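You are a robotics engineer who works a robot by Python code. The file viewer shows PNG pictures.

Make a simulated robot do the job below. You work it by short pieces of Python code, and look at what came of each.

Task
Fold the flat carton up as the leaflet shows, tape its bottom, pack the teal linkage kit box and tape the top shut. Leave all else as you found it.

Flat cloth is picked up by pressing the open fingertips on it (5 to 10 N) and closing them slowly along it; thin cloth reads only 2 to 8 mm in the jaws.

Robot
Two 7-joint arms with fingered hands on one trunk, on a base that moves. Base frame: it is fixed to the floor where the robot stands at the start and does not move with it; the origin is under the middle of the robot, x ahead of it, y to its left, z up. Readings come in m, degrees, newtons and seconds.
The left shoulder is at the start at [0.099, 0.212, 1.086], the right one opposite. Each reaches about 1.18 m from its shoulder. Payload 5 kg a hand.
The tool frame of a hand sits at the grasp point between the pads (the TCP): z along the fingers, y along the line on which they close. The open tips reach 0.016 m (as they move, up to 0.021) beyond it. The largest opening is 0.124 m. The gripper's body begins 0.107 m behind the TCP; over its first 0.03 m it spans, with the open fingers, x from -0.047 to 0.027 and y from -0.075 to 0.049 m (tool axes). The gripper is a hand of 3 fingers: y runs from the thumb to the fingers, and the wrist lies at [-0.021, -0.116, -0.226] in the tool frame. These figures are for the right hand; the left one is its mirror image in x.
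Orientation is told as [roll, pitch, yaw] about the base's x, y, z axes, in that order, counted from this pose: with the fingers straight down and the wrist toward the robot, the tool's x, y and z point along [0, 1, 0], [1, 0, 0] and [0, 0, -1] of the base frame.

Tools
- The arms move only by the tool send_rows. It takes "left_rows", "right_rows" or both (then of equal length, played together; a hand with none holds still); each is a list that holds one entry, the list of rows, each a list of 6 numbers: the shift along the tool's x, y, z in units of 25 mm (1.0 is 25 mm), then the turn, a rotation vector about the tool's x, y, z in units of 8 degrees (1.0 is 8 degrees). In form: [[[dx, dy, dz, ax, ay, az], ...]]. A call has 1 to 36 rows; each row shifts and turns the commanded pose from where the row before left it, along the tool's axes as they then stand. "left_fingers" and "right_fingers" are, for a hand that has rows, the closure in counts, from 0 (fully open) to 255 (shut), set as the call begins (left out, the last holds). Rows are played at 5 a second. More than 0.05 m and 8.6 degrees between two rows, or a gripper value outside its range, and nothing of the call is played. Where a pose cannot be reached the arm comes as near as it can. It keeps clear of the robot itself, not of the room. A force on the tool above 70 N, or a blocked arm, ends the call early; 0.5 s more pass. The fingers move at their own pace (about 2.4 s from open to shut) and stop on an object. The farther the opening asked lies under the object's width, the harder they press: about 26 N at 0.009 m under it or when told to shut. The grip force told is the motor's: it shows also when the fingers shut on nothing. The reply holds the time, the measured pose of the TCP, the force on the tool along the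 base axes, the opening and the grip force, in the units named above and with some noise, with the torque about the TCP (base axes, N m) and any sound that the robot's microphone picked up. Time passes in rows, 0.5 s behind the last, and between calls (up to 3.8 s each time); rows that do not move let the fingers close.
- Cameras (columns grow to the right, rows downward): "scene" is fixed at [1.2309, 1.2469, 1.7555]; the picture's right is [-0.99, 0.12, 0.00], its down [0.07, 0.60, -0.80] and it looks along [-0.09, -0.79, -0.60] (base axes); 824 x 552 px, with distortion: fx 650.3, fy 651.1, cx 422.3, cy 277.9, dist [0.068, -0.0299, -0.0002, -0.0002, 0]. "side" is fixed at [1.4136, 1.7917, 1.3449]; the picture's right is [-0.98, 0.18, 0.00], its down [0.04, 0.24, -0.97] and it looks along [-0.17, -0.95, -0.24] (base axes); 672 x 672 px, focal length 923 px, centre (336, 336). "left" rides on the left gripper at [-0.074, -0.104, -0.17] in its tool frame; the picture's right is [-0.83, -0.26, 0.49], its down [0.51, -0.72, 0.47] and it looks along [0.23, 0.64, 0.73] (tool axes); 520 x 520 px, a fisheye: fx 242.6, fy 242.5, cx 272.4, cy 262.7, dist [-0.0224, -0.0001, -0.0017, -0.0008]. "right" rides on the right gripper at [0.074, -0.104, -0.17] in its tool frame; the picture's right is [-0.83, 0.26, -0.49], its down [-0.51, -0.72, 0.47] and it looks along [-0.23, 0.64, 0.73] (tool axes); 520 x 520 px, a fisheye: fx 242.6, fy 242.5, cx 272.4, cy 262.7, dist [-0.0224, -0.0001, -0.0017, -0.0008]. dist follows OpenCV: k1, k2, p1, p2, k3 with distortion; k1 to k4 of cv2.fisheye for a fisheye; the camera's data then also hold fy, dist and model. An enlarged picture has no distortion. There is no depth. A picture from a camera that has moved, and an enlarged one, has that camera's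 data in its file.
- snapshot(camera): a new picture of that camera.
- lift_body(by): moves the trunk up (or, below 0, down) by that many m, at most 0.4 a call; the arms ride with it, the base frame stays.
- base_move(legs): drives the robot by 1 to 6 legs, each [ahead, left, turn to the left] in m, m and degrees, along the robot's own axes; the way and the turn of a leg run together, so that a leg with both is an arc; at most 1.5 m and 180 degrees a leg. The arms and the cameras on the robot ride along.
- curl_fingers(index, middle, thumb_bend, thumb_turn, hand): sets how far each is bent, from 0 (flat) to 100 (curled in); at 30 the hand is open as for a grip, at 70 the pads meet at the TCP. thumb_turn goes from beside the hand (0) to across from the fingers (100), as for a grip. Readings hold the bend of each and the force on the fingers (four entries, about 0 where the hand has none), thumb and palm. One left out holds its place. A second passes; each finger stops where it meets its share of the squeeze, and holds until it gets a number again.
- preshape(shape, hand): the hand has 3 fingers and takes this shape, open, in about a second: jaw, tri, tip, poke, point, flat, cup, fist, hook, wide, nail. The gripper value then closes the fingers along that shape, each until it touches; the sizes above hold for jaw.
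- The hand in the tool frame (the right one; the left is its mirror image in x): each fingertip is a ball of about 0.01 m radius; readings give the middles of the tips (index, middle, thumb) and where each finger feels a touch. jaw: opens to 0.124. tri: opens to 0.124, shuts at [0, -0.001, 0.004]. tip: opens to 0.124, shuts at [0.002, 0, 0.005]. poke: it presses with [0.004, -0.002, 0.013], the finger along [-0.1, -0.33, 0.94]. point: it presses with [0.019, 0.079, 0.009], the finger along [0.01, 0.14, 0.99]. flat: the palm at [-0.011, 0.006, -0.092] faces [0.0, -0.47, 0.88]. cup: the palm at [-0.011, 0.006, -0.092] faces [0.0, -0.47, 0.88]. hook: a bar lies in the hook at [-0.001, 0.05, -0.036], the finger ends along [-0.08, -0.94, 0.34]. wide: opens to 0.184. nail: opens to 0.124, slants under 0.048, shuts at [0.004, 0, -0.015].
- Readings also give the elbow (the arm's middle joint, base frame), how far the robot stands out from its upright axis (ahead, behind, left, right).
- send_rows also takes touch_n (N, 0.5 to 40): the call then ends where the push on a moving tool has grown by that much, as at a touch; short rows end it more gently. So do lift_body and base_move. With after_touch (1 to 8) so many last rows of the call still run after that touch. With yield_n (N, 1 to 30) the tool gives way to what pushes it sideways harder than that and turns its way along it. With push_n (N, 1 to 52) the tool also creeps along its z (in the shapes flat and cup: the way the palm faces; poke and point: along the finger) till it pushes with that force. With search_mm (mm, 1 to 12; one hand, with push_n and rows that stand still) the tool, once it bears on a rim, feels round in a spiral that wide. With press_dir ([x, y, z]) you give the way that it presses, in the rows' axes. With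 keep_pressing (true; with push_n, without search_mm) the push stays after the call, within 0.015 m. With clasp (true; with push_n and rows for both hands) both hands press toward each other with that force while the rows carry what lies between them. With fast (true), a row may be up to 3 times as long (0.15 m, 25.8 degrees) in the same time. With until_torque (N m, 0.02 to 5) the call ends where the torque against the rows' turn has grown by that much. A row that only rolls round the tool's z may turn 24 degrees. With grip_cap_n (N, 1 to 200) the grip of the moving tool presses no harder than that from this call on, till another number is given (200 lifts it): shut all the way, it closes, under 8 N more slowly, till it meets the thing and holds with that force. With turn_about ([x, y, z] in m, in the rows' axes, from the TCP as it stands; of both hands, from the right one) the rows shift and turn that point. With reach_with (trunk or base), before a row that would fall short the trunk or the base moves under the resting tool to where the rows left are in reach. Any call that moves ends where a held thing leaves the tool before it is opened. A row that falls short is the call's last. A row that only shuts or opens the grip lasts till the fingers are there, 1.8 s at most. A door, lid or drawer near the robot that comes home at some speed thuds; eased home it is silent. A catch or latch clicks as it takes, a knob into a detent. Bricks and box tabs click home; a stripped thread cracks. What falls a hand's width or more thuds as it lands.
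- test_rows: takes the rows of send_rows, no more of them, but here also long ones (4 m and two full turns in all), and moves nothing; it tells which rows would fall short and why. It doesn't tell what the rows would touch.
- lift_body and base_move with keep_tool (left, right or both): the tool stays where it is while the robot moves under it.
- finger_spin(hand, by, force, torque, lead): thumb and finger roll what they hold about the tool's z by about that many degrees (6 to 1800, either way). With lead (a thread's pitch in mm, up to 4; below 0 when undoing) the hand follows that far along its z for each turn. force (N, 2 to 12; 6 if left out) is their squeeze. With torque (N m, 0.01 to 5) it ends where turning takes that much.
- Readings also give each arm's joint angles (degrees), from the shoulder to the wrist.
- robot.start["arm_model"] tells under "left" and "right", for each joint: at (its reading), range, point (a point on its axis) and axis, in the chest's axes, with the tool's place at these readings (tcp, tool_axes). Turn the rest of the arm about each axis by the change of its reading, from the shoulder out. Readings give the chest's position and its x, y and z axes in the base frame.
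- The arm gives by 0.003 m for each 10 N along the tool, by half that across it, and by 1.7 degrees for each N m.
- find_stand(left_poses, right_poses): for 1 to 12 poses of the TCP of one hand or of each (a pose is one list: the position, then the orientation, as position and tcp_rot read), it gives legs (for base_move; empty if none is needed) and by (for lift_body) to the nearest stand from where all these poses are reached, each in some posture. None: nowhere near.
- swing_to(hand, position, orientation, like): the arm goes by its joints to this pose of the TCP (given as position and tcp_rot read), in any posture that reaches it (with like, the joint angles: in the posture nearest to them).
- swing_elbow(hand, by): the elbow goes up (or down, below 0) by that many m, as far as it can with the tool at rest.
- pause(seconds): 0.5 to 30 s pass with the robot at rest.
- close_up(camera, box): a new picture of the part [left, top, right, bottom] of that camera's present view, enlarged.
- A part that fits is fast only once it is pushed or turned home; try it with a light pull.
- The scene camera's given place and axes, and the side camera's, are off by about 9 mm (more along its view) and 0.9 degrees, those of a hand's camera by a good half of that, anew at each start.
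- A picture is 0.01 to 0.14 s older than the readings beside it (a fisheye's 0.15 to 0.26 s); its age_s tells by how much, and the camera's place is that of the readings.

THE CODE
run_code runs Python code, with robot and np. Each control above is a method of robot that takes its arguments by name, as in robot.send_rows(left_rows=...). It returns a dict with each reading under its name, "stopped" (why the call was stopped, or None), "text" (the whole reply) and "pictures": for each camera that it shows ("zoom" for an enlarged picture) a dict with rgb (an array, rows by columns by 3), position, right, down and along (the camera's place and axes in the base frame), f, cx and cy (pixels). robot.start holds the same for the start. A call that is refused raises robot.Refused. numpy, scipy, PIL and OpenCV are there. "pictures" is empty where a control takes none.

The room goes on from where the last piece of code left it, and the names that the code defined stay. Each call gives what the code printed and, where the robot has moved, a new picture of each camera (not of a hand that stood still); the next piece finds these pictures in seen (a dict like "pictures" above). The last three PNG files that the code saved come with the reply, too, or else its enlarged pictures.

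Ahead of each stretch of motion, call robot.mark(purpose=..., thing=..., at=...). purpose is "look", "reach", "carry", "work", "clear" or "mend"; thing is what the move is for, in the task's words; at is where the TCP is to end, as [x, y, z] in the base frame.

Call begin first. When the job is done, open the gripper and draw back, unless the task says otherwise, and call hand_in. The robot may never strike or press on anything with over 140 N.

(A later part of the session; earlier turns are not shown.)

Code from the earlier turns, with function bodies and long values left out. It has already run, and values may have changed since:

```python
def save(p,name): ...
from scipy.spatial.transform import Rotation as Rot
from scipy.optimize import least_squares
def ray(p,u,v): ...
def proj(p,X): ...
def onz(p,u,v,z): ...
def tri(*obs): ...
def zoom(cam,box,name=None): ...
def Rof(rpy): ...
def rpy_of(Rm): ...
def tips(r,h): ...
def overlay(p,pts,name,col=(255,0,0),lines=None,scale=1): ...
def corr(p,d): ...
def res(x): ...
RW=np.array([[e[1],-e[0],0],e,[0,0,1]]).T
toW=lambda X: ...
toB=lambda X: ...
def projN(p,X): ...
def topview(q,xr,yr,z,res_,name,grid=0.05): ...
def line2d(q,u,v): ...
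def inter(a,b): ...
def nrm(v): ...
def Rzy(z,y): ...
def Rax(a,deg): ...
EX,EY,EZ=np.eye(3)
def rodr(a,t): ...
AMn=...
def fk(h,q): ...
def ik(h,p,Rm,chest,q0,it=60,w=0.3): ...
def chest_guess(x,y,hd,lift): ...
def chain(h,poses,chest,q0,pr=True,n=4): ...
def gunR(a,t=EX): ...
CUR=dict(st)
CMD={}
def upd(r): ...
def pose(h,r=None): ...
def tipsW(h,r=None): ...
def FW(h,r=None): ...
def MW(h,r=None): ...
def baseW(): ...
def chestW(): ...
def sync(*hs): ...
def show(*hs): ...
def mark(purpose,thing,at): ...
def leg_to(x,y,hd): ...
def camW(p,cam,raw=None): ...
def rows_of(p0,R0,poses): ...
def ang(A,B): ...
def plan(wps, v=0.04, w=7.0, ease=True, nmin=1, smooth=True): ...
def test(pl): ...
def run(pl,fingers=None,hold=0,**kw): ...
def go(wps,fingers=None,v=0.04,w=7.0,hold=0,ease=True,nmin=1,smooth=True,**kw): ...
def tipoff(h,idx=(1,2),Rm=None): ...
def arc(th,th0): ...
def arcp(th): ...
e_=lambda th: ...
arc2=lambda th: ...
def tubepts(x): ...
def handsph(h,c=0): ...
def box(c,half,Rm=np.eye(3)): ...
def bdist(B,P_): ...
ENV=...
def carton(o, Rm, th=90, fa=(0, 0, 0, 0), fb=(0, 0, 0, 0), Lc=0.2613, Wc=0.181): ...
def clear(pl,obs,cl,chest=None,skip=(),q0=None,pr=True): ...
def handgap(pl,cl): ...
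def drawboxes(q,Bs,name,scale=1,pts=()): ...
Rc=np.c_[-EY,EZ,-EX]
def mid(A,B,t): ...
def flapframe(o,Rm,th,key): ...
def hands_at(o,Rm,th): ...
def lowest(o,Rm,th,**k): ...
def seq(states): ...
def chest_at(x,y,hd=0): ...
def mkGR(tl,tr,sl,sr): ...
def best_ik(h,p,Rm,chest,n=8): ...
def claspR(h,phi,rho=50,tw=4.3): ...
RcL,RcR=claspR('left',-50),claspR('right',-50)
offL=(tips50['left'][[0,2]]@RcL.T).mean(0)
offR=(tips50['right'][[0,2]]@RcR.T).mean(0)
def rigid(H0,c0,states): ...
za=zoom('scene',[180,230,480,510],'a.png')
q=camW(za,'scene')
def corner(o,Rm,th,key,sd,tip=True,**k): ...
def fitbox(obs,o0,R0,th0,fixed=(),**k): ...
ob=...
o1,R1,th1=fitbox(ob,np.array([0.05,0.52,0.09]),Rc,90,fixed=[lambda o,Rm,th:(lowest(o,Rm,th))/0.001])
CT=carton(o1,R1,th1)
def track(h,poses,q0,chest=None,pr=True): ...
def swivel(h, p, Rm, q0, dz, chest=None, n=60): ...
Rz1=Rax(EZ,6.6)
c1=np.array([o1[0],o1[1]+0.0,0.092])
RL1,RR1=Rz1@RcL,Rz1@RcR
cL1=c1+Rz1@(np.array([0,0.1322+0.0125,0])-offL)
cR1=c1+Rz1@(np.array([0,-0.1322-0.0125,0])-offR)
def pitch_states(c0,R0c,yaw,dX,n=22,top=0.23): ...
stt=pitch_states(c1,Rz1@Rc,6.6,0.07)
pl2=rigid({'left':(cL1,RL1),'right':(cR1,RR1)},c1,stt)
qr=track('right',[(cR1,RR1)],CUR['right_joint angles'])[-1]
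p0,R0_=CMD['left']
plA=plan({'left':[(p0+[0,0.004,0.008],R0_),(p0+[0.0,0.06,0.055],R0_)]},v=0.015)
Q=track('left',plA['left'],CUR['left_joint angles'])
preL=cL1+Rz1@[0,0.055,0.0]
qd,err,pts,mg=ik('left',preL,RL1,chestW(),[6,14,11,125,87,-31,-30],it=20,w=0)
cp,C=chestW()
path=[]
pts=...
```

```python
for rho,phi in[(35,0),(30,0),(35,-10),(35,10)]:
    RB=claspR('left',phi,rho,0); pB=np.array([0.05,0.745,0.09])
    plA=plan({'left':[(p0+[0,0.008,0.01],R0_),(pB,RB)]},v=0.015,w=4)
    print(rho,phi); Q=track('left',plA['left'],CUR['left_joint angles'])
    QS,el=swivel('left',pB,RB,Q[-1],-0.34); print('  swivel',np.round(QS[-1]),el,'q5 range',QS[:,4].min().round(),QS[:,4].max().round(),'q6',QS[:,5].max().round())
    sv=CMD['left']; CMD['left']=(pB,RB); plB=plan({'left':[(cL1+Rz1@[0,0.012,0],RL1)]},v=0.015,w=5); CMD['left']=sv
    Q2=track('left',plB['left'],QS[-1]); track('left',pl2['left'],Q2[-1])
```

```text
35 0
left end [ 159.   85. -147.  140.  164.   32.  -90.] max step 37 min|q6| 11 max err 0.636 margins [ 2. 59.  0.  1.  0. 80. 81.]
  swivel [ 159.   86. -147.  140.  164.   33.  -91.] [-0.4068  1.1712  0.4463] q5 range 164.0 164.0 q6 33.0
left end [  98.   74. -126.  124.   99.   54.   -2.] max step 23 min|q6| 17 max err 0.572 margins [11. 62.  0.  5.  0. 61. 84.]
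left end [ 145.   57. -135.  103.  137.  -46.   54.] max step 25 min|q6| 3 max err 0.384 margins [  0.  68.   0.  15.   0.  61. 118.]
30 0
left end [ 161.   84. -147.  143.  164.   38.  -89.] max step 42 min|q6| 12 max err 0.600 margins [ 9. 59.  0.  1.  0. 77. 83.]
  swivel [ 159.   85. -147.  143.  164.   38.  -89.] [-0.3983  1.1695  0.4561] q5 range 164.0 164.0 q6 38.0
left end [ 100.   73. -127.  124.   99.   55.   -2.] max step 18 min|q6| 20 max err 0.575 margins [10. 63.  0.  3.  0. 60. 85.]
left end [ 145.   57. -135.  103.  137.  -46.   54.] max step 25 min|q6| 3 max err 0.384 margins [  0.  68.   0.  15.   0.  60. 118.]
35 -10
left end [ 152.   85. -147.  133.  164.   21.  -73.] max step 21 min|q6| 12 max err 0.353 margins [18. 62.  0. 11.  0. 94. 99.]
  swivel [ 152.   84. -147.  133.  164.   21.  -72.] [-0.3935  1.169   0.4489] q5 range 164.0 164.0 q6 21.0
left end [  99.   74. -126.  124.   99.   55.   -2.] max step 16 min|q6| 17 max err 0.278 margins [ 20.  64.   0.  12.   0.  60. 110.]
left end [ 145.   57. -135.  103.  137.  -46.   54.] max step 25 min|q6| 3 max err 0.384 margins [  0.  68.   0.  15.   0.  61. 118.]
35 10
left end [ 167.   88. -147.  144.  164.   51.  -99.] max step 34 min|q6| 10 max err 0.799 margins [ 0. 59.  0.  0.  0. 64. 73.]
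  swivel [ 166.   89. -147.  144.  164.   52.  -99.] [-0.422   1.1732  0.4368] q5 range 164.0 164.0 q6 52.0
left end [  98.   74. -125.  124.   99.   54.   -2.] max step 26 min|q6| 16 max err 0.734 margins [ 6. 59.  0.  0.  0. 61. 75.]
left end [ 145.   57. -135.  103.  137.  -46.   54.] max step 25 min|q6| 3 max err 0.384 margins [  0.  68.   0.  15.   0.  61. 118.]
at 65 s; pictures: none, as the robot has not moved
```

```python
def ik(h,p,Rm,chest,q0,it=60,w=0.3):
    cp,C=chest; pc=C.T@(p-cp); Rc_=C.T@Rm; q=np.array(q0,float); rg=AMn[h]['rg']; mid_=rg.mean(1); half=(rg[:,1]-rg[:,0])/2
    for k in range(it):
        P,Rt,pts,axs=fk(h,q)
        e=np.r_[pc-P,0.3*Rot.from_matrix(Rc_@Rt.T).as_rotvec()]
        J=np.vstack([np.cross(axs,P-pts).T,0.3*axs.T])
        g=-w*((q-mid_)/half)**5*0.3 if k<it-6 else np.zeros(7)
        free=np.ones(7,bool)
        for _ in range(3):
            Jf=J*free; Ji=Jf.T@np.linalg.inv(Jf@Jf.T+1e-4*np.eye(6)); dq=(Ji@e+(np.eye(7)-Ji@Jf)@(g*free))*free
            bad=((q<=rg[:,0]+0.01)&(dq<0))|((q>=rg[:,1]-0.01)&(dq>0))
            if not bad.any(): break
            free&=~bad
        s=np.abs(dq).max()
        if s>0.3: dq*=0.3/s
        q=np.clip(q+np.degrees(dq),rg[:,0],rg[:,1])
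    P,Rt,pts,axs=fk(h,q)
    err=np.linalg.norm(pc-P)+0.3*np.linalg.norm(Rot.from_matrix(Rc_@Rt.T).as_rotvec())
    return q,err,pts@C.T+cp,np.min(np.minimum(q-rg[:,0],rg[:,1]-q))
def fkW(h,q,chest=None):
    cp,C=chest or chestW(); P,Rt,pts,_=fk(h,q); return C@P+cp,C@Rt,pts@C.T+cp
plA=plan({'left':[(p0+[0,0.004,0.008],R0_),(p0+[0.0,0.06,0.06],R0_)]},v=0.015)
qA=track('left',plA['left'],CUR['left_joint angles'])[-1]
pB=np.array([0.05,0.735,0.095])
for q5,q6,q7 in[(120,-25,10),(100,-25,30),(80,-25,45),(100,-18,20),(80,-18,40)]:
    s=least_squares(lambda x:np.r_[(fkW('left',np.r_[x,q5,q6,q7])[0]-pB)*1000,(x-qA[:4])*0.05],qA[:4]); qB=np.r_[s.x,q5,q6,q7]
    PB,RB,_=fkW('left',qB); path=[fkW('left',qA*(1-s)+qB*s)[:2] for s in np.linspace(0,1,8)]
    print(np.round(qB),np.round(RB[:,2],2),np.round(RB[:,1],2),'dev',np.round(np.min([a[0] for a in path],0),3),'ang to clasp',ang(RB,RL1))
    QS,el=swivel('left',PB,RB,qB,-0.34); print('  swivel',np.round(QS[-1]),el,'q5 range',QS[:,4].min().round(),QS[:,4].max().round(),'q6',QS[:,5].max().round())
    sv=CMD['left']; CMD['left']=(PB,RB); plB=plan({'left':[(cL1+Rz1@[0,0.012,0],RL1)]},v=0.015,w=5); CMD['left']=sv
    Q2=track('left',plB['left'],QS[-1]); track('left',pl2['left'],Q2[-1])
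```

```text
left end [ 74.  84. -84. 123. 148.   5. -17.] max step 2 min|q6| 5 max err 0.000 margins [ 95.  63.  61.  21.  13. 103. 150.]
[ 80.  81. -79. 116. 120. -25.  10.] [-0.19 -0.72 -0.67] [ 0.98 -0.21 -0.04] dev [0.049 0.722 0.075] ang to clasp 53.417161069435565
  swivel [ 26.  33.  11. 116.  78. -81.  21.] [-0.4127  0.9628  0.0353] q5 range 78.0 120.0 q6 -25.0
left end [  8.   7.  17. 124.  86. -40. -31.] max step 7 min|q6| 40 max err 0.000 margins [ 74.  30. 130.  19.  78.  36. 141.]
left end [  61.   32.   -7.  103.   76. -110.   72.] max step 11 min|q6| 40 max err 0.000 margins [ 74.  30. 131.  15.  80.   5. 100.]
[ 80.  82. -78. 119. 100. -25.  30.] [-0.15 -0.67 -0.73] [ 0.99 -0.15 -0.06] dev [0.041 0.714 0.075] ang to clasp 53.02147168033716
  swivel [ 26.  34.  10. 119.  72. -80.  25.] [-0.4156  0.9704  0.0402] q5 range 72.0 100.0 q6 -25.0
left end [  7.  10.  15. 124.  87. -37. -31.] max step 8 min|q6| 37 max err 0.000 margins [ 73.  33. 131.  17.  77.  36. 141.]
left end [  61.   33.   -9.  103.   77. -108.   73.] max step 12 min|q6| 37 max err 0.000 margins [ 74.  33. 133.  15.  79.   7.  99.]
[ 80.  83. -78. 123.  80. -25.  45.] [-0.07 -0.6  -0.8 ] [ 0.99 -0.13  0.  ] dev [0.031 0.706 0.075] ang to clasp 49.79010076428468
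  swivel [ 25.  35.   9. 123.  66. -78.  25.] [-0.4237  0.9772  0.0439] q5 range 66.0 80.0 q6 -25.0
left end [  6.  13.  13. 124.  88. -34. -31.] max step 9 min|q6| 34 max err 0.000 margins [ 72.  36. 132.  16.  76.  39. 141.]
left end [  61.   35.  -10.  103.   79. -107.   73.] max step 12 min|q6| 33 max err 0.000 margins [ 73.  36. 135.  15.  78.   8.  99.]
[ 79.  83. -79. 121. 100. -18.  20.] [-0.06 -0.64 -0.77] [ 0.97 -0.21  0.1 ] dev [0.044 0.719 0.075] ang to clasp 45.37210772869055
  swivel [ 23.  35.  11. 121.  74. -73.  16.] [-0.4361  0.9786  0.0436] q5 range 74.0 100.0 q6 -18.0
left end [  7.  10.  15. 124.  87. -37. -31.] max step 7 min|q6| 37 max err 0.000 margins [ 73.  33. 131.  18.  77.  43. 141.]
left end [  61.   34.   -9.  103.   78. -108.   73.] max step 12 min|q6| 36 max err 0.000 margins [ 74.  33. 134.  15.  79.   7.  99.]
[ 79.  84. -79. 123.  80. -18.  40.] [-0.01 -0.61 -0.79] [ 0.98 -0.16  0.1 ] dev [0.036 0.713 0.075] ang to clasp 44.497013540292286
  swivel [ 22.  36.  10. 123.  69. -72.  20.] [-0.4432  0.9811  0.0448] q5 range 69.0 80.0 q6 -18.0
left end [  6.  13.  13. 124.  89. -34. -31.] max step 8 min|q6| 34 max err 0.000 margins [ 72.  36. 132.  17.  75.  45. 141.]
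left end [  61.   35.  -10.  103.   79. -106.   73.] max step 13 min|q6| 33 max err 0.000 margins [ 73.  36. 135.  15.  78.   9.  99.]
at 65 s; pictures: none, as the robot has not moved
```

```python
pr0,Rr0=CMD['right']
preR=cR1+Rz1@[0,-0.072,0]
plA=plan({'left':[(p0+[0,0.004,0.008],R0_),(p0+[0.0,0.04,0.04],R0_),(p0+[0.0,0.06,0.06],R0_)],
          'right':[(pr0+[0,-0.012,0],Rr0),(pr0+[0,-0.09,-0.01],Rr0),(preR,RR1)]},v=0.015,w=5)
CT68=carton(o1+Rz1@[0,-0.043,-0.006],Rz1@Rc,68)
clear({'right':plA['right'][8:]},{**ENV,**CT68},{'right':50},chest=False)
for h in plA: track(h,plA[h],CUR[h+'_joint angles'])
mark('mend','carton',preR)
if test(plA):
    run(plA,hold=1); show()
za=zoom('scene',[180,230,480,510],'a.png')
```

```text
right [((0.008, 5, 11), 'w+x'), ((0.009, 4, 11), 'b+x'), ((0.014, 3, 11), 'w+y'), ((0.015, 2, 11), 'b+y'), ((0.036, 5, 33), 'table')] margin None maxerr None [ 34.  13.   0. 122.  49. -66.  27.]
left end [ 76.  84. -86. 123. 146.   5. -15.] max step 1 min|q6| 5 max err 0.000 margins [ 94.  63.  61.  21.  15. 103. 150.]
right end [ 19.  12.  12. 113.  94. -50. -34.] max step 11 min|q6| 49 max err 0.000 margins [ 85.  35. 135.  22.  70.  49. 138.]
14 rows: every row is in reach
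t 68.2 stopped: None
left p [0.0525 0.7311 0.0689] z [ 0.09 -0.8  -0.6 ] y [1.   0.08 0.04] F [0.5 0.6 0.1] M [-0.04 -0.01 -0.01] w 0.1003 g 0.0 ff [0.0, 0.1, 0.0, 0.0, 0.0, 0.0] q [ 103.   83. -115.  122.  150.    4.  -15.]
right p [0.0975 0.3042 0.0917] z [ 0.41  0.81 -0.42] y [0.69 0.03 0.73] F [0.7 0.4 0.5] M [-0.   -0.04 -0.04] w 0.1005 g 0.1 ff [0.0, 0.1, 0.1, 0.0, 0.0, 0.0] q [ 18.  13.  11. 114.  95. -49. -34.]
at 68 s; pictures: scene, right, left, side, a.png
```

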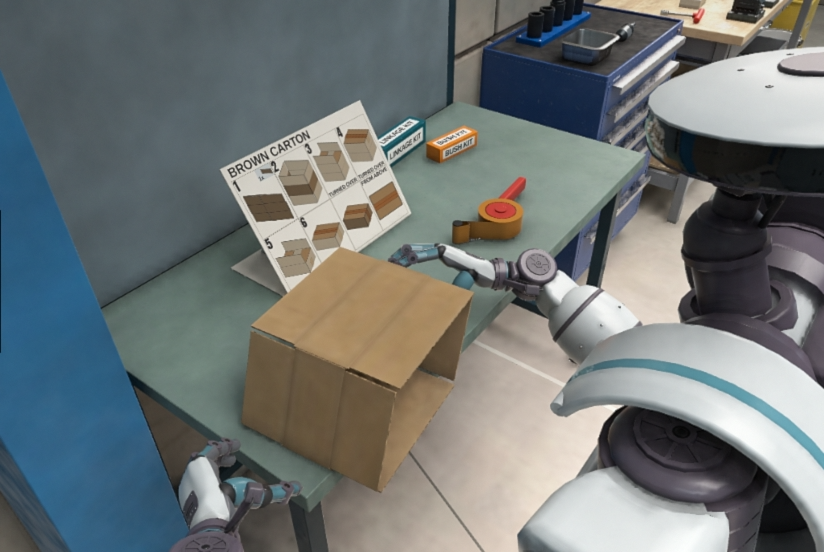

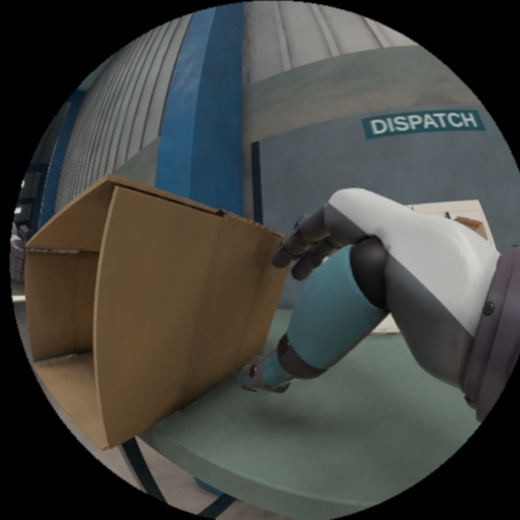

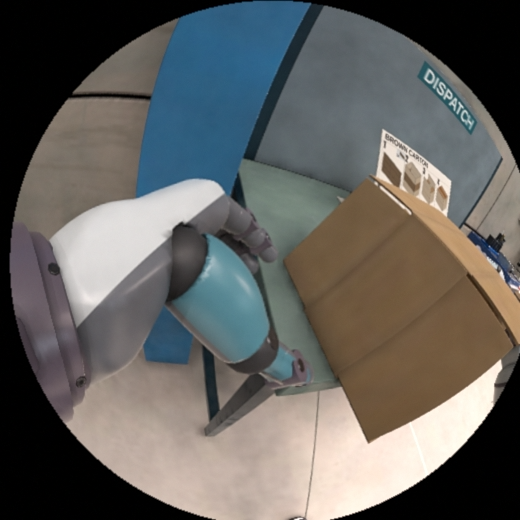

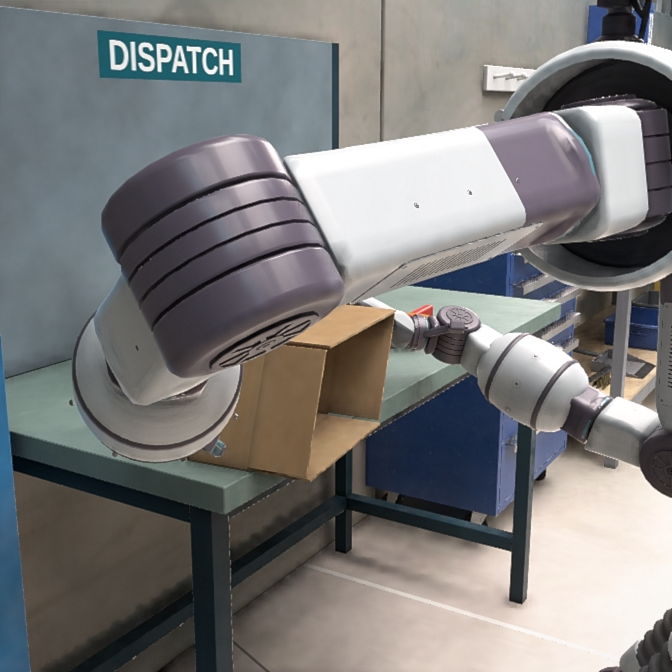

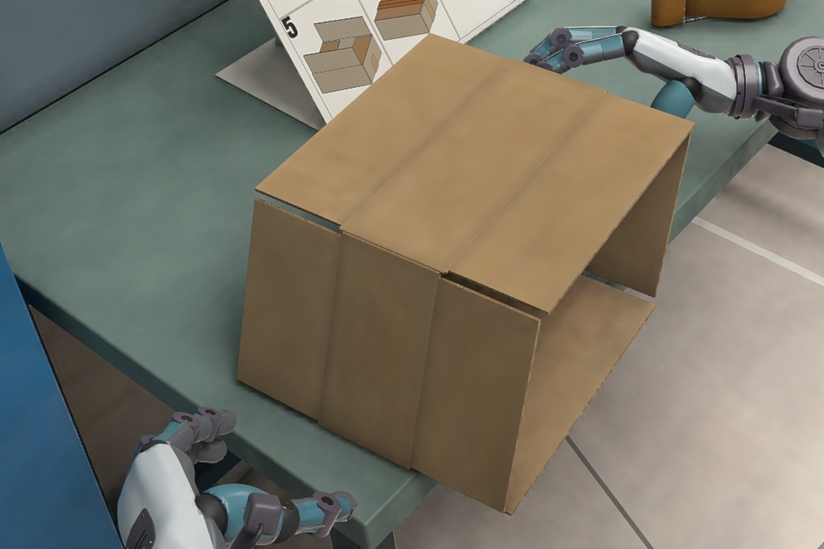

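```python
q=camW(za,'scene')
ob=[(q,'a-y',-1,(510,514)),(q,'a-y',1,(655,305)),(q,'a+y',-1,(549,311)),(q,'a+y',1,(693,123)),(q,'b+y',-1,(255,189)),(q,'b+y',1,(430,33))]
o1,R1,th1=fitbox(ob,o1,R1,70,fixed=[lambda o,Rm,th:(lowest(o,Rm,th))/0.001]); print(o1,th1,np.degrees(Rot.from_matrix(R1@Rc.T).as_rotvec()))
CT=carton(o1,R1,th1)
sync(); qA=np.array(CUR['left_joint angles']); print(toW(CUR['left_elbow']))
pB=np.array([0.05,0.735,0.10]); opts=[]
for q5,q6,q7 in[(100,-18,20),(100,-22,10),(110,-20,0),(80,-20,30)]:
    s=least_squares(lambda x:np.r_[(fkW('left',np.r_[x,q5,q6,q7])[0]-pB)*1000,(x-qA[:4])*0.05],qA[:4]); qB=np.r_[s.x,q5,q6,q7]
    PB,RB,_=fkW('left',qB); path=[fkW('left',qA*(1-s)+qB*s)[:2] for s in np.linspace(0,1,8)]
    print(np.round(qB),np.round(RB[:,2],2),np.round(RB[:,1],2),'dev',np.round(np.min([a[0] for a in path],0),3),'ang to clasp',ang(RB,RL1))
    clear({'left':path},{**ENV,**CT},{'left':50},chest=False)
    QS,el=swivel('left',PB,RB,qB,-0.44); print('  swivel',np.round(QS[-1]),el,'q5 range',QS[:,4].min().round(),QS[:,4].max().round(),'q6',QS[:,5].max().round(),QS[:,5].min().round())
    opts.append((qB,PB,RB))
```

```text
fit max px 1.4
[0.0766 0.4809 0.0868] 67.0121530440023 [-0.2517  0.3675  6.8735]
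[-0.3759  1.1674  0.4009]
[ 109.   83. -109.  121.  100.  -18.   20.] [-0.08 -0.6  -0.8 ] [ 0.96 -0.25  0.09] dev [0.044 0.717 0.069] ang to clasp 47.06684356405651
left [((0.059, 0, 33), 'table'), ((0.073, 4, 11), 'b-x'), ((0.073, 4, 11), 'w-x'), ((0.091, 0, 33), 'a-x'), ((0.093, 1, 23), 'w-y')] margin None maxerr None [ 103.   83. -115.  122.  150.    4.  -15.]
  swivel [  35.    5.   27.  121.   55. -107.    0.] [-0.3392  0.7554 -0.0262] q5 range 55.0 100.0 q6 -18.0 -107.0
[ 110.   81. -108.  121.  100.  -22.   10.] [-0.08 -0.48 -0.87] [ 0.91 -0.4   0.13] dev [0.043 0.713 0.069] ang to clasp 49.351619308884075
left [((0.059, 0, 33), 'table'), ((0.066, 4, 11), 'b-x'), ((0.066, 4, 11), 'w-x'), ((0.091, 0, 33), 'a-x'), ((0.092, 2, 23), 'w-y')] margin None maxerr None [ 103.   83. -115.  122.  150.    4.  -15.]
  swivel [  36.    7.   25.  121.   55. -108.   -9.] [-0.3306  0.7699 -0.0215] q5 range 55.0 100.0 q6 -22.0 -109.0
[ 109.   82. -109.  120.  110.  -20.    0.] [-0.08 -0.52 -0.85] [ 0.9  -0.4   0.16] dev [0.046 0.718 0.069] ang to clasp 47.77732774342605
left [((0.059, 0, 33), 'table'), ((0.071, 5, 11), 'b-x'), ((0.071, 5, 11), 'w-x'), ((0.091, 0, 33), 'a-x'), ((0.093, 1, 23), 'w-y')] margin None maxerr None [ 103.   83. -115.  122.  150.    4.  -15.]
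  swivel [  37.    6.   27.  120.   57. -109.  -10.] [-0.3287  0.7595 -0.0225] q5 range 57.0 110.0 q6 -20.0 -109.0
[ 110.   83. -109.  124.   80.  -20.   30.] [-0.01 -0.47 -0.88] [ 0.93 -0.33  0.16] dev [0.035 0.709 0.069] ang to clasp 46.744824414551
left [((0.059, 0, 33), 'table'), ((0.064, 4, 11), 'w-x'), ((0.065, 4, 11), 'b-x'), ((0.091, 1, 23), 'w-y'), ((0.091, 1, 33), 'a-x')] margin None maxerr None [ 103.   83. -115.  122.  150.    4.  -15.]
  swivel [  33.    8.   24.  124.   53. -103.   -6.] [-0.3531  0.7782 -0.0265] q5 range 53.0 80.0 q6 -20.0 -103.0
at 68 s; pictures: none, as the robot has not moved
```

```python
qB,PB,RB=opts[0]
def swing(h,p,Rm,like=None):
    kw=dict(hand=h,position=[float(a) for a in toB(p)],orientation=[float(a) for a in rpy_of(RW@Rm)])
    if like is not None: kw['like']=[float(a) for a in like]
    r=upd(robot.swing_to(**kw)); CMD[h]=(np.array(p,float),Rm); return r
mark('mend','carton',PB)
swing('left',PB,RB,qB); show('left'); print(toW(CUR['left_elbow']))
if CUR['left_joint angles'][5]<-10 and 60<CUR['left_joint angles'][4]<130:
    upd(robot.swing_elbow(hand='left',by=-0.38)); show('left'); print(toW(CUR['left_elbow'])); print(CUR['text'].split('\n')[-1])
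```

```text
t 70.3 stopped: None
left p [0.0503 0.7344 0.0999] z [-0.08 -0.59 -0.8 ] y [ 0.96 -0.25  0.09] F [-0.8  0.6 -0.4] M [-0.03  0.02  0.  ] w 0.1003 g 0.1 ff [0.0, 0.0, 0.0, 0.1, 0.0, 0.0] q [ 108.   82. -108.  121.   98.  -18.   21.]
[-0.3688  1.1644  0.4127]
t 75.5 stopped: None
left p [0.0498 0.7348 0.1002] z [-0.08 -0.59 -0.8 ] y [ 0.96 -0.25  0.09] F [ 0.8  0.3 -0.2] M [-0.01 -0.03 -0.02] w 0.1003 g 0.0 ff [0.0, 0.0, 0.0, 0.0, 0.0, 0.0] q [ 24.  40.   8. 121.  74. -72.  17.]
[-0.4268  1.0105  0.0692]
chest axes: [[0.6774, -0.6213, -0.3938], [0.6759, 0.737, -0.0001], [0.2903, -0.2661, 0.9192]]
at 76 s; pictures: scene, left, side
```

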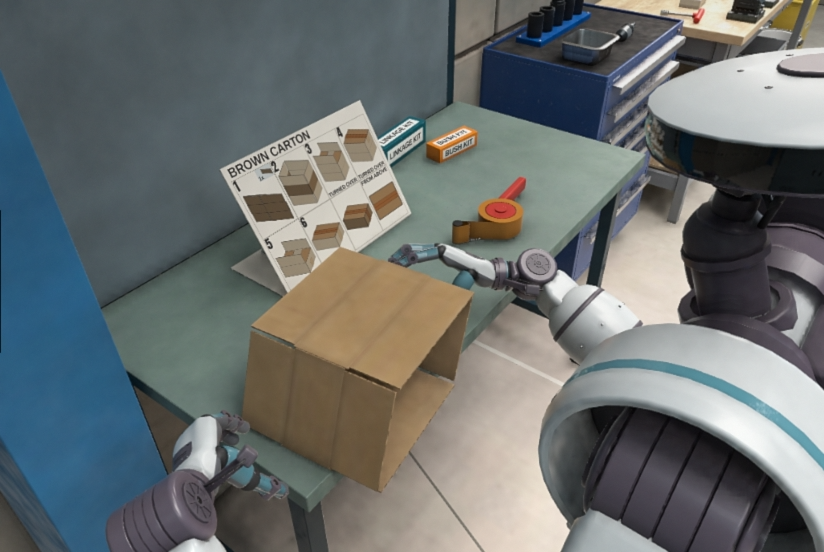

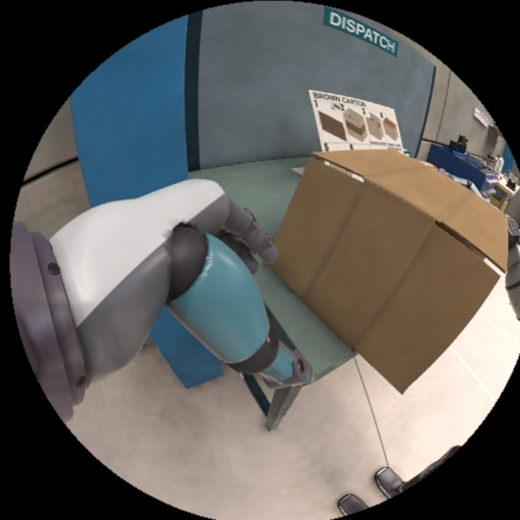

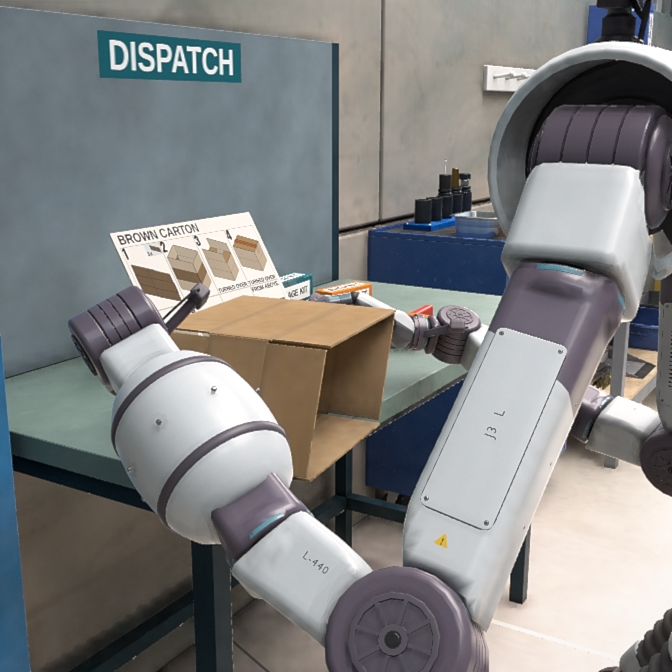

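```python
sync()
Rz1=Rax(EZ,6.9); c1=o1+Rz1@[0,0.0353-0.004,0]; c1[2]=0.092; print(c1)
RL1,RR1=Rz1@RcL,Rz1@RcR
cL1=c1+Rz1@(np.array([-0.001,0.1322+0.0125,0])-offL); cR1=c1+Rz1@(np.array([-0.001,-0.1322-0.0125,0])-offR)
plB=plan({'left':[(cL1+Rz1@[0,0.02,0.003],mid(CMD['left'][1],RL1,0.85)),(cL1,RL1)]},v=0.012,w=5)
Q=track('left',plB['left'],CUR['left_joint angles'])
clear(plB,{**ENV,**CT},{'left':50},chest=False)
mark('mend','carton',cL1)
run(plB)
r=go({'right':[(cR1+Rz1@[0,0.0,0],RR1)]},v=0.008,hold=2,touch_n=8); show(); print(tipsW('left'),tipsW('right'),CUR.get('left_touch'),CUR.get('right_touch'))
stt=pitch_states(c1,Rz1@Rc,6.9,0.06,n=26,top=0.195)
pl2=rigid({h:pose(h) for h in('left','right')},c1,stt)
for h in pl2: track(h,pl2[h],CUR[h+'_joint angles'])
```

```text
[0.0728 0.512  0.092 ]
left end [  6.  13.  10. 125.  85. -30. -29.] max step 7 min|q6| 30 max err 0.000 margins [ 72.  36. 134.  17.  79.  45. 143.]
left [((0.015, 11, 33), 'w-x'), ((0.016, 11, 33), 'a-x'), ((0.032, 11, 33), 'w-y'), ((0.035, 11, 33), 'a-y'), ((0.036, 11, 33), 'table')] margin None maxerr None [ 24.  40.   8. 121.  74. -72.  17.]
t 81.5 stopped: None
left p [0.0545 0.663  0.0918] z [ 0.58 -0.71 -0.41] y [0.68 0.13 0.73] F [-0.4  3.3 -0.2] M [ 0.08  0.   -0.05] w 0.0992 g 0.0 ff [0.7, 0.0, 0.1, 0.0, 1.9, 0.0] q [  6.  13.  10. 125.  85. -31. -29.]
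right p [0.0891 0.3635 0.0926] z [ 0.4   0.82 -0.41] y [0.68 0.04 0.73] F [ 1.4 -3.2  1.5] M [-0.03  0.02  0.01] w 0.0998 g 0.1 ff [0.8, 0.0, 0.1, 0.1, 1.5, 0.1] q [ 17.  14.   4. 116.  91. -42. -33.]
[[0.0942 0.6611 0.1378]
 [0.1049 0.6776 0.1254]
 [0.0154 0.6536 0.0461]] [[0.1259 0.3747 0.139 ]
 [0.1412 0.3609 0.1246]
 [0.0499 0.3651 0.0464]] [[-0.0139, 0.0663, 0.0157], None, [-0.0036, -0.0699, 0.014]] [[0.0137, 0.0652, 0.0151], None, [0.0041, -0.0687, 0.0143]]
left end [  57.   34.  -10.  104.   76. -105.   72.] max step 10 min|q6| 32 max err 0.000 margins [ 72.  36. 136.  14.  79.  10. 100.]
right end [  59.   26.  -12.  105.   71. -107.   74.] max step 9 min|q6| 40 max err 0.000 margins [ 83.  37. 135.  16.  73.   8.  98.]
at 82 s; pictures: scene, right, left, side
```

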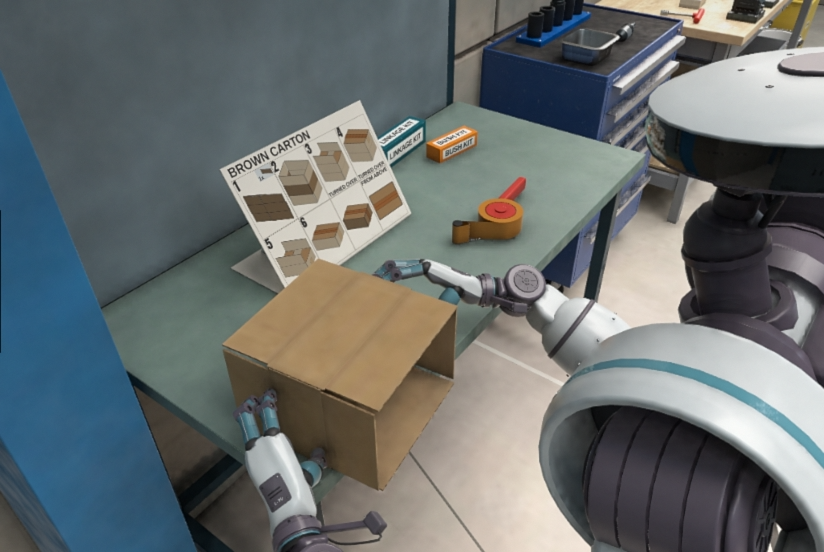

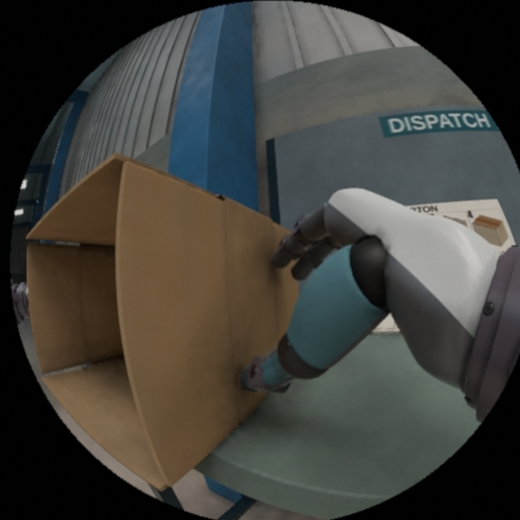

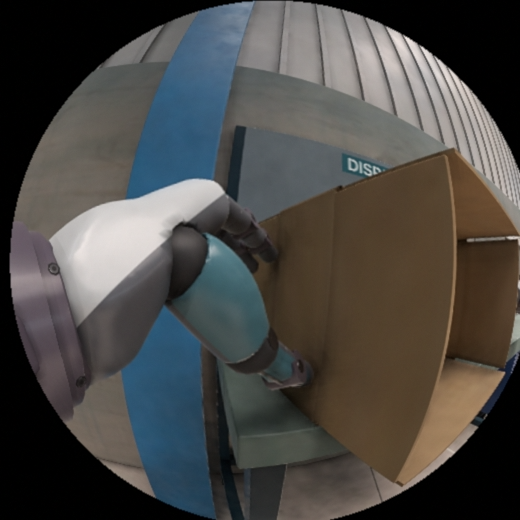

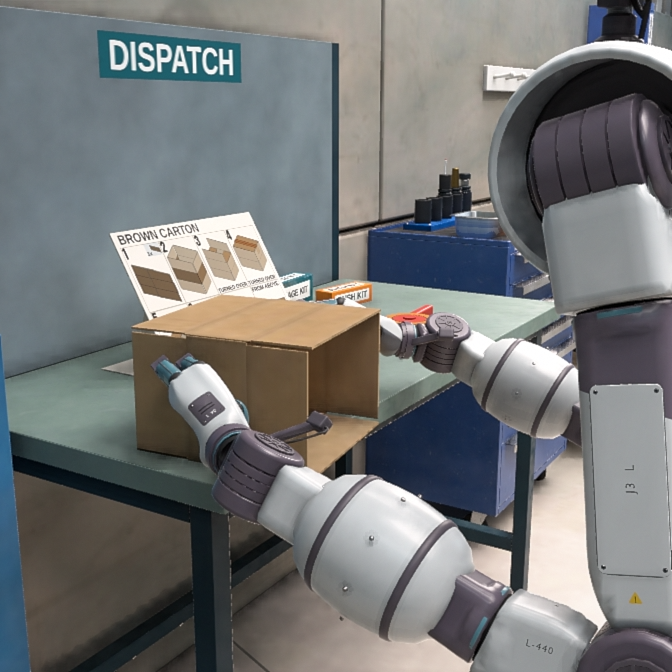

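```python
stt=pitch_states(c1,Rz1@Rc,6.9,0.0,n=28,top=0.195)
stt=[(c+[0.075*min(1,(i+1)/16),0,0],Q) for i,(c,Q) in enumerate(stt)]
sync(); H0={h:CMD[h] for h in('left','right')}
pl2=rigid(H0,c1,stt)
for h in pl2: track(h,pl2[h],CUR[h+'_joint angles'])
mark('carry','carton',pl2['right'][-1][0])
r=run({h:[H0[h]]*3+pl2[h][:16] for h in pl2},clasp=True,push_n=7); show()
okk=(not r['stopped']) and all(np.linalg.norm(pose(h)[0]-pl2[h][15][0])<0.012 for h in pl2) and abs(FW('left')[1])>4
print(okk,[pose(h)[0]-pl2[h][15][0] for h in pl2])
if okk:
    for h in pl2: CMD[h]=pl2[h][15]
    r=run({h:pl2[h][16:] for h in pl2},hold=1,clasp=True,push_n=7); show()
```

```text
left end [  58.   33.  -10.  102.   75. -105.   71.] max step 10 min|q6| 32 max err 0.000 margins [ 73.  36. 137.  17.  79.  10. 101.]
right end [  60.   25.  -13.  103.   70. -107.   73.] max step 9 min|q6| 41 max err 0.000 margins [ 84.  37. 134.  20.  73.   8.  99.]
t 85.8 stopped: None
left p [0.1467 0.6629 0.1866] z [-0.01 -0.77 -0.64] y [ 1.    0.04 -0.06] F [-0.3  6.6 -1.6] M [ 0.03  0.08 -0.32] w 0.0999 g 0.1 ff [2.4, 0.0, 0.0, 0.0, 5.7, 0.0] q [ 41.  25.   4. 118.  59. -83.  44.]
right p [0.1499 0.3618 0.1874] z [-0.01  0.77 -0.64] y [ 1.   -0.04 -0.06] F [-0.3 -7.3 -1.4] M [ 0.   -0.05  0.26] w 0.0997 g 0.1 ff [1.4, 0.1, 0.1, 0.0, 5.3, 0.0] q [ 44.  20.  -2. 119.  53. -83.  47.]
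True [array([-0.001 , -0.0012,  0.0005]), array([ 0.0027, -0.0009, -0.0005])]
t 89.1 stopped: None
left p [0.1497 0.6631 0.1965] z [-0.42 -0.77 -0.49] y [ 0.73  0.04 -0.69] F [ 0.4  6.8 -0.6] M [-0.17  0.04 -0.25] w 0.1002 g 0.1 ff [2.9, 0.0, 0.0, 0.0, 5.2, 0.0] q [  58.   27.   -5.  102.   70. -111.   68.]
right p [0.1499 0.3618 0.1965] z [-0.41  0.77 -0.49] y [ 0.73 -0.04 -0.68] F [-0.1 -6.4 -1. ] M [ 0.13 -0.02  0.2 ] w 0.0989 g 0.1 ff [1.8, 0.0, 0.1, 0.0, 4.9, 0.1] q [  59.   20.   -8.  102.   65. -112.   70.]
at 89 s; pictures: scene, right, left, side
```

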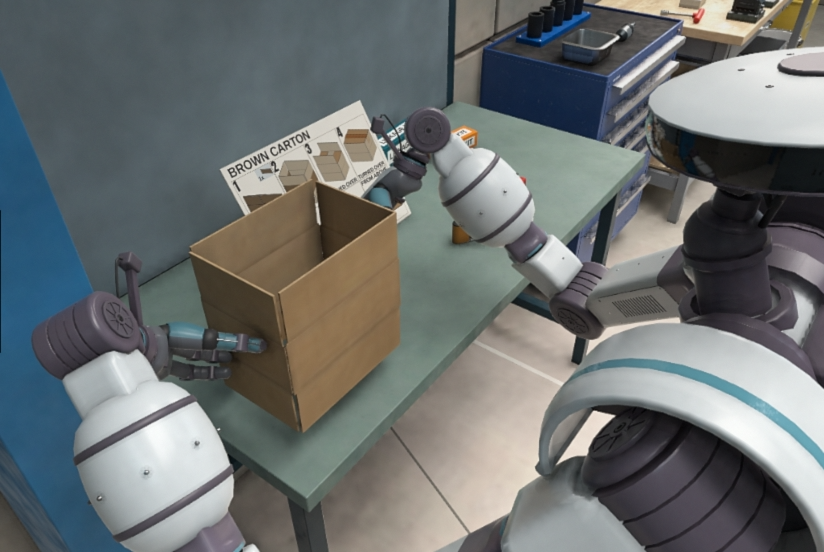

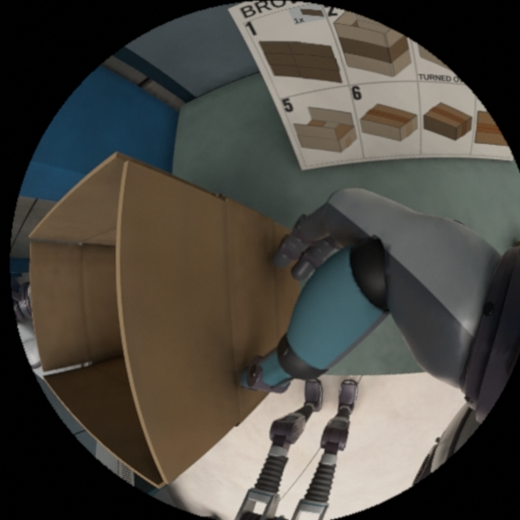

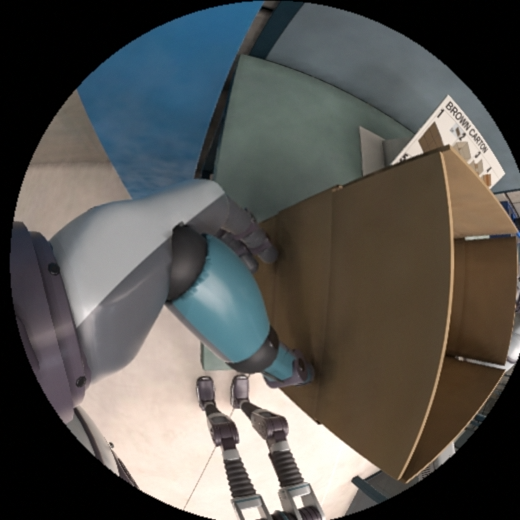

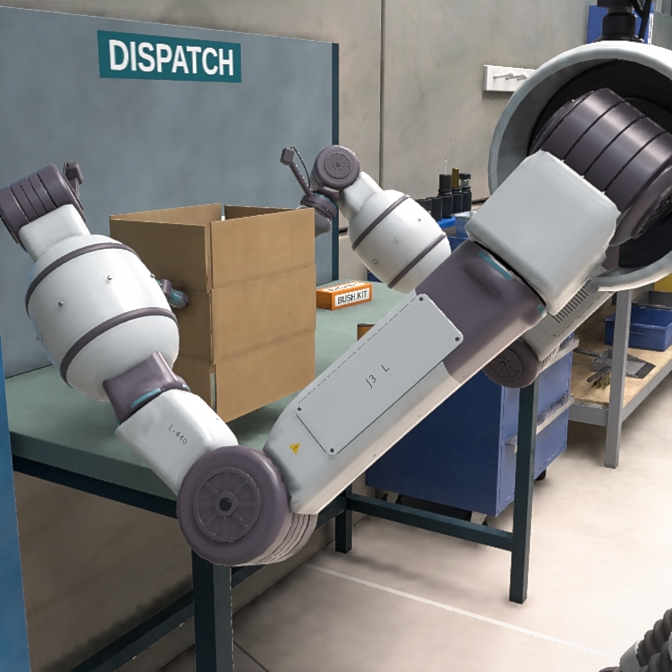

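```python
mark('carry','carton',[0.17,-0.67,0.145])
upd(robot.lift_body(by=0.05)); show()
if not CUR['stopped'] and abs(FW('left')[1])>4:
    upd(robot.base_move(legs=[leg_to(-0.52,-0.54,0)])); show(); print(baseW(),CUR['text'].split('\n')[-1])
```

```text
t 90.3 stopped: None
left p [0.1496 0.6643 0.2445] z [-0.41 -0.77 -0.48] y [ 0.73  0.04 -0.69] F [ 0.2  7.6 -0.9] M [-0.1   0.06 -0.17] w 0.0996 g 0.0 ff [3.9, 0.1, 0.1, 0.0, 4.9, 0.0] q [  53.   33.  -13.   97.   75. -103.   69.]
right p [0.1506 0.3619 0.2453] z [-0.41  0.77 -0.49] y [ 0.73 -0.04 -0.68] F [ 0.5 -6.9 -0.9] M [ 0.04 -0.06  0.14] w 0.0987 g 0.1 ff [2.2, 0.1, 0.0, 0.1, 4.7, 0.0] q [  55.   25.  -14.   98.   70. -105.   70.]
t 117.8 stopped: None
left p [ 0.1695 -0.3481  0.2451] z [-0.38 -0.79 -0.48] y [ 0.72  0.07 -0.69] F [-0.   5.9 -1. ] M [-0.04  0.04 -0.09] w 0.1015 g 0.1 ff [4.2, 0.0, 0.0, 0.0, 4.1, 0.0] q [  53.   33.  -13.   98.   75. -103.   69.]
right p [ 0.1818 -0.6478  0.2462] z [-0.44  0.75 -0.49] y [ 0.73 -0.02 -0.68] F [ 0.5 -6.4 -1.2] M [ 0.02 -0.04  0.04] w 0.0982 g 0.0 ff [2.7, 0.0, 0.1, 0.1, 3.5, 0.1] q [  55.   25.  -14.   98.   69. -105.   71.]
(np.float64(-0.5052734107244802), np.float64(-0.5463937399109103), np.float64(1.1604449759621431)) chest axes: [[0.7318, -0.6264, -0.2687], [0.6504, 0.7596, 0.0004], [0.2039, -0.175, 0.9632]]
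at 118 s; pictures: scene, right, left, side
```

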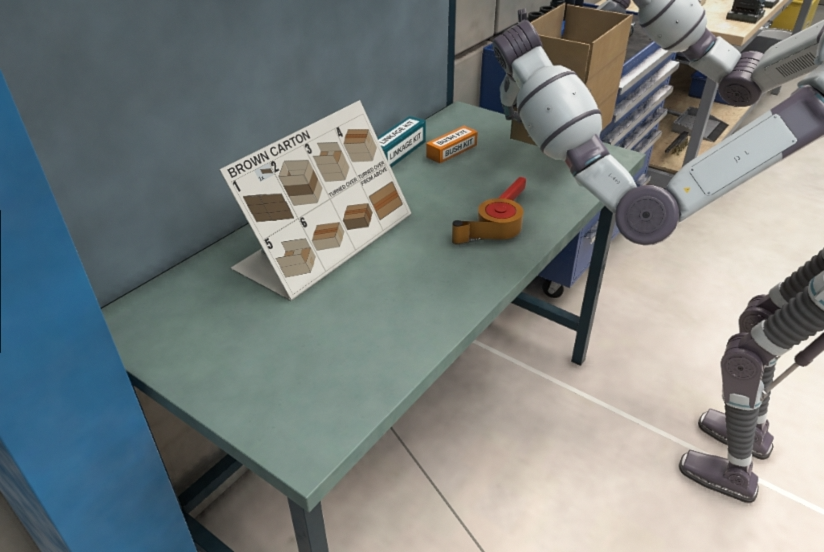

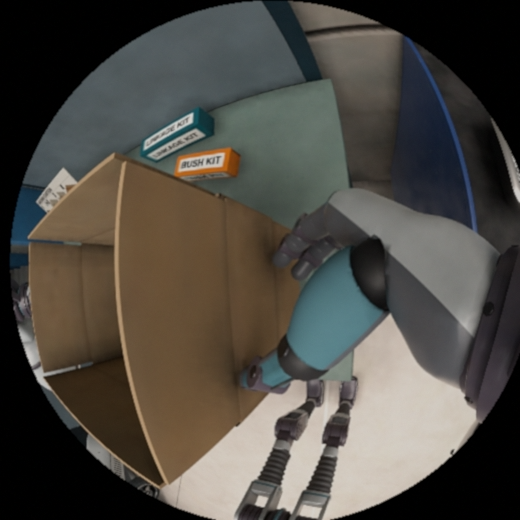

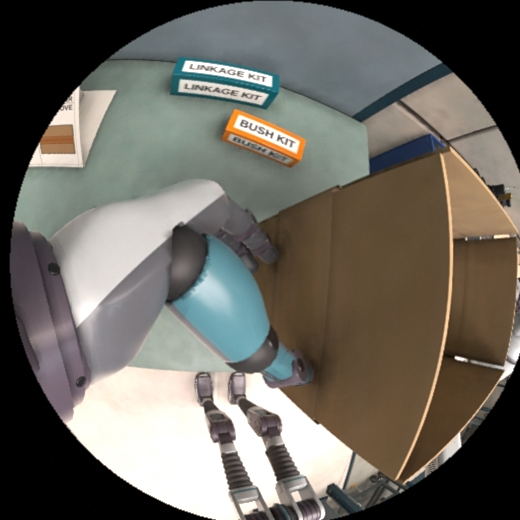

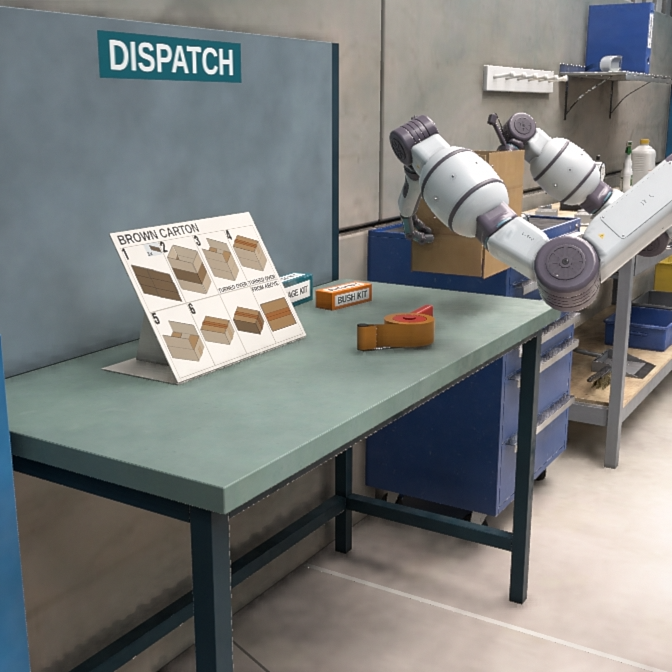

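```python
sync(); H0={h:CMD[h] for h in('left','right')}
cm=(H0['left'][0]+H0['right'][0])/2; print(cm)
tgt=np.array([0.176,-0.505,0.1440])
ss=np.array([0.03,0.1,0.22,0.38,0.55,0.7,0.82,0.9,0.95,0.98,1,1])
pl=rigid(H0,cm,[(cm+(tgt-cm)*s,Rax(EZ,-1.0*s)) for s in ss])
for h in pl: track(h,pl[h],CUR[h+'_joint angles'])
mark('carry','carton',pl['right'][-1][0])
r=run(pl,hold=1,clasp=True,push_n=6); show(); print(tipsW('left'),tipsW('right'))
```

```text
[ 0.1757 -0.498   0.2456]
left end [ 48.  35. -19.  94.  75. -93.  62.] max step 1 min|q6| 93 max err 0.000 margins [114.  56. 128.  46.  89.  13. 103.]
right end [ 48.  29. -20.  95.  70. -94.  66.] max step 2 min|q6| 94 max err 0.000 margins [114.  48. 127.  46.  94.  11. 101.]
t 120.9 stopped: None
left p [ 0.1719 -0.354   0.145 ] z [-0.4  -0.78 -0.49] y [ 0.72  0.06 -0.69] F [-0.   5.9  0.1] M [-0.14  0.02 -0.17] w 0.097 g 0.0 ff [3.1, 0.0, 0.1, 0.0, 4.5, 0.0] q [ 47.  32. -15.  94.  71. -96.  61.]
right p [ 0.1791 -0.6548  0.1438] z [-0.43  0.76 -0.49] y [ 0.73 -0.03 -0.68] F [ 0.  -5.5 -0.2] M [ 0.1  -0.01  0.15] w 0.0997 g 0.0 ff [1.8, 0.0, 0.0, 0.0, 4.2, 0.0] q [ 47.  26. -15.  95.  66. -98.  64.]
[[ 0.2187 -0.3585  0.1063]
 [ 0.2054 -0.3452  0.0932]
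 [ 0.1264 -0.3601  0.1852]] [[ 0.2252 -0.6468  0.1064]
 [ 0.2111 -0.6629  0.0922]
 [ 0.1337 -0.6501  0.1829]]
at 121 s; pictures: scene, right, left, side
```

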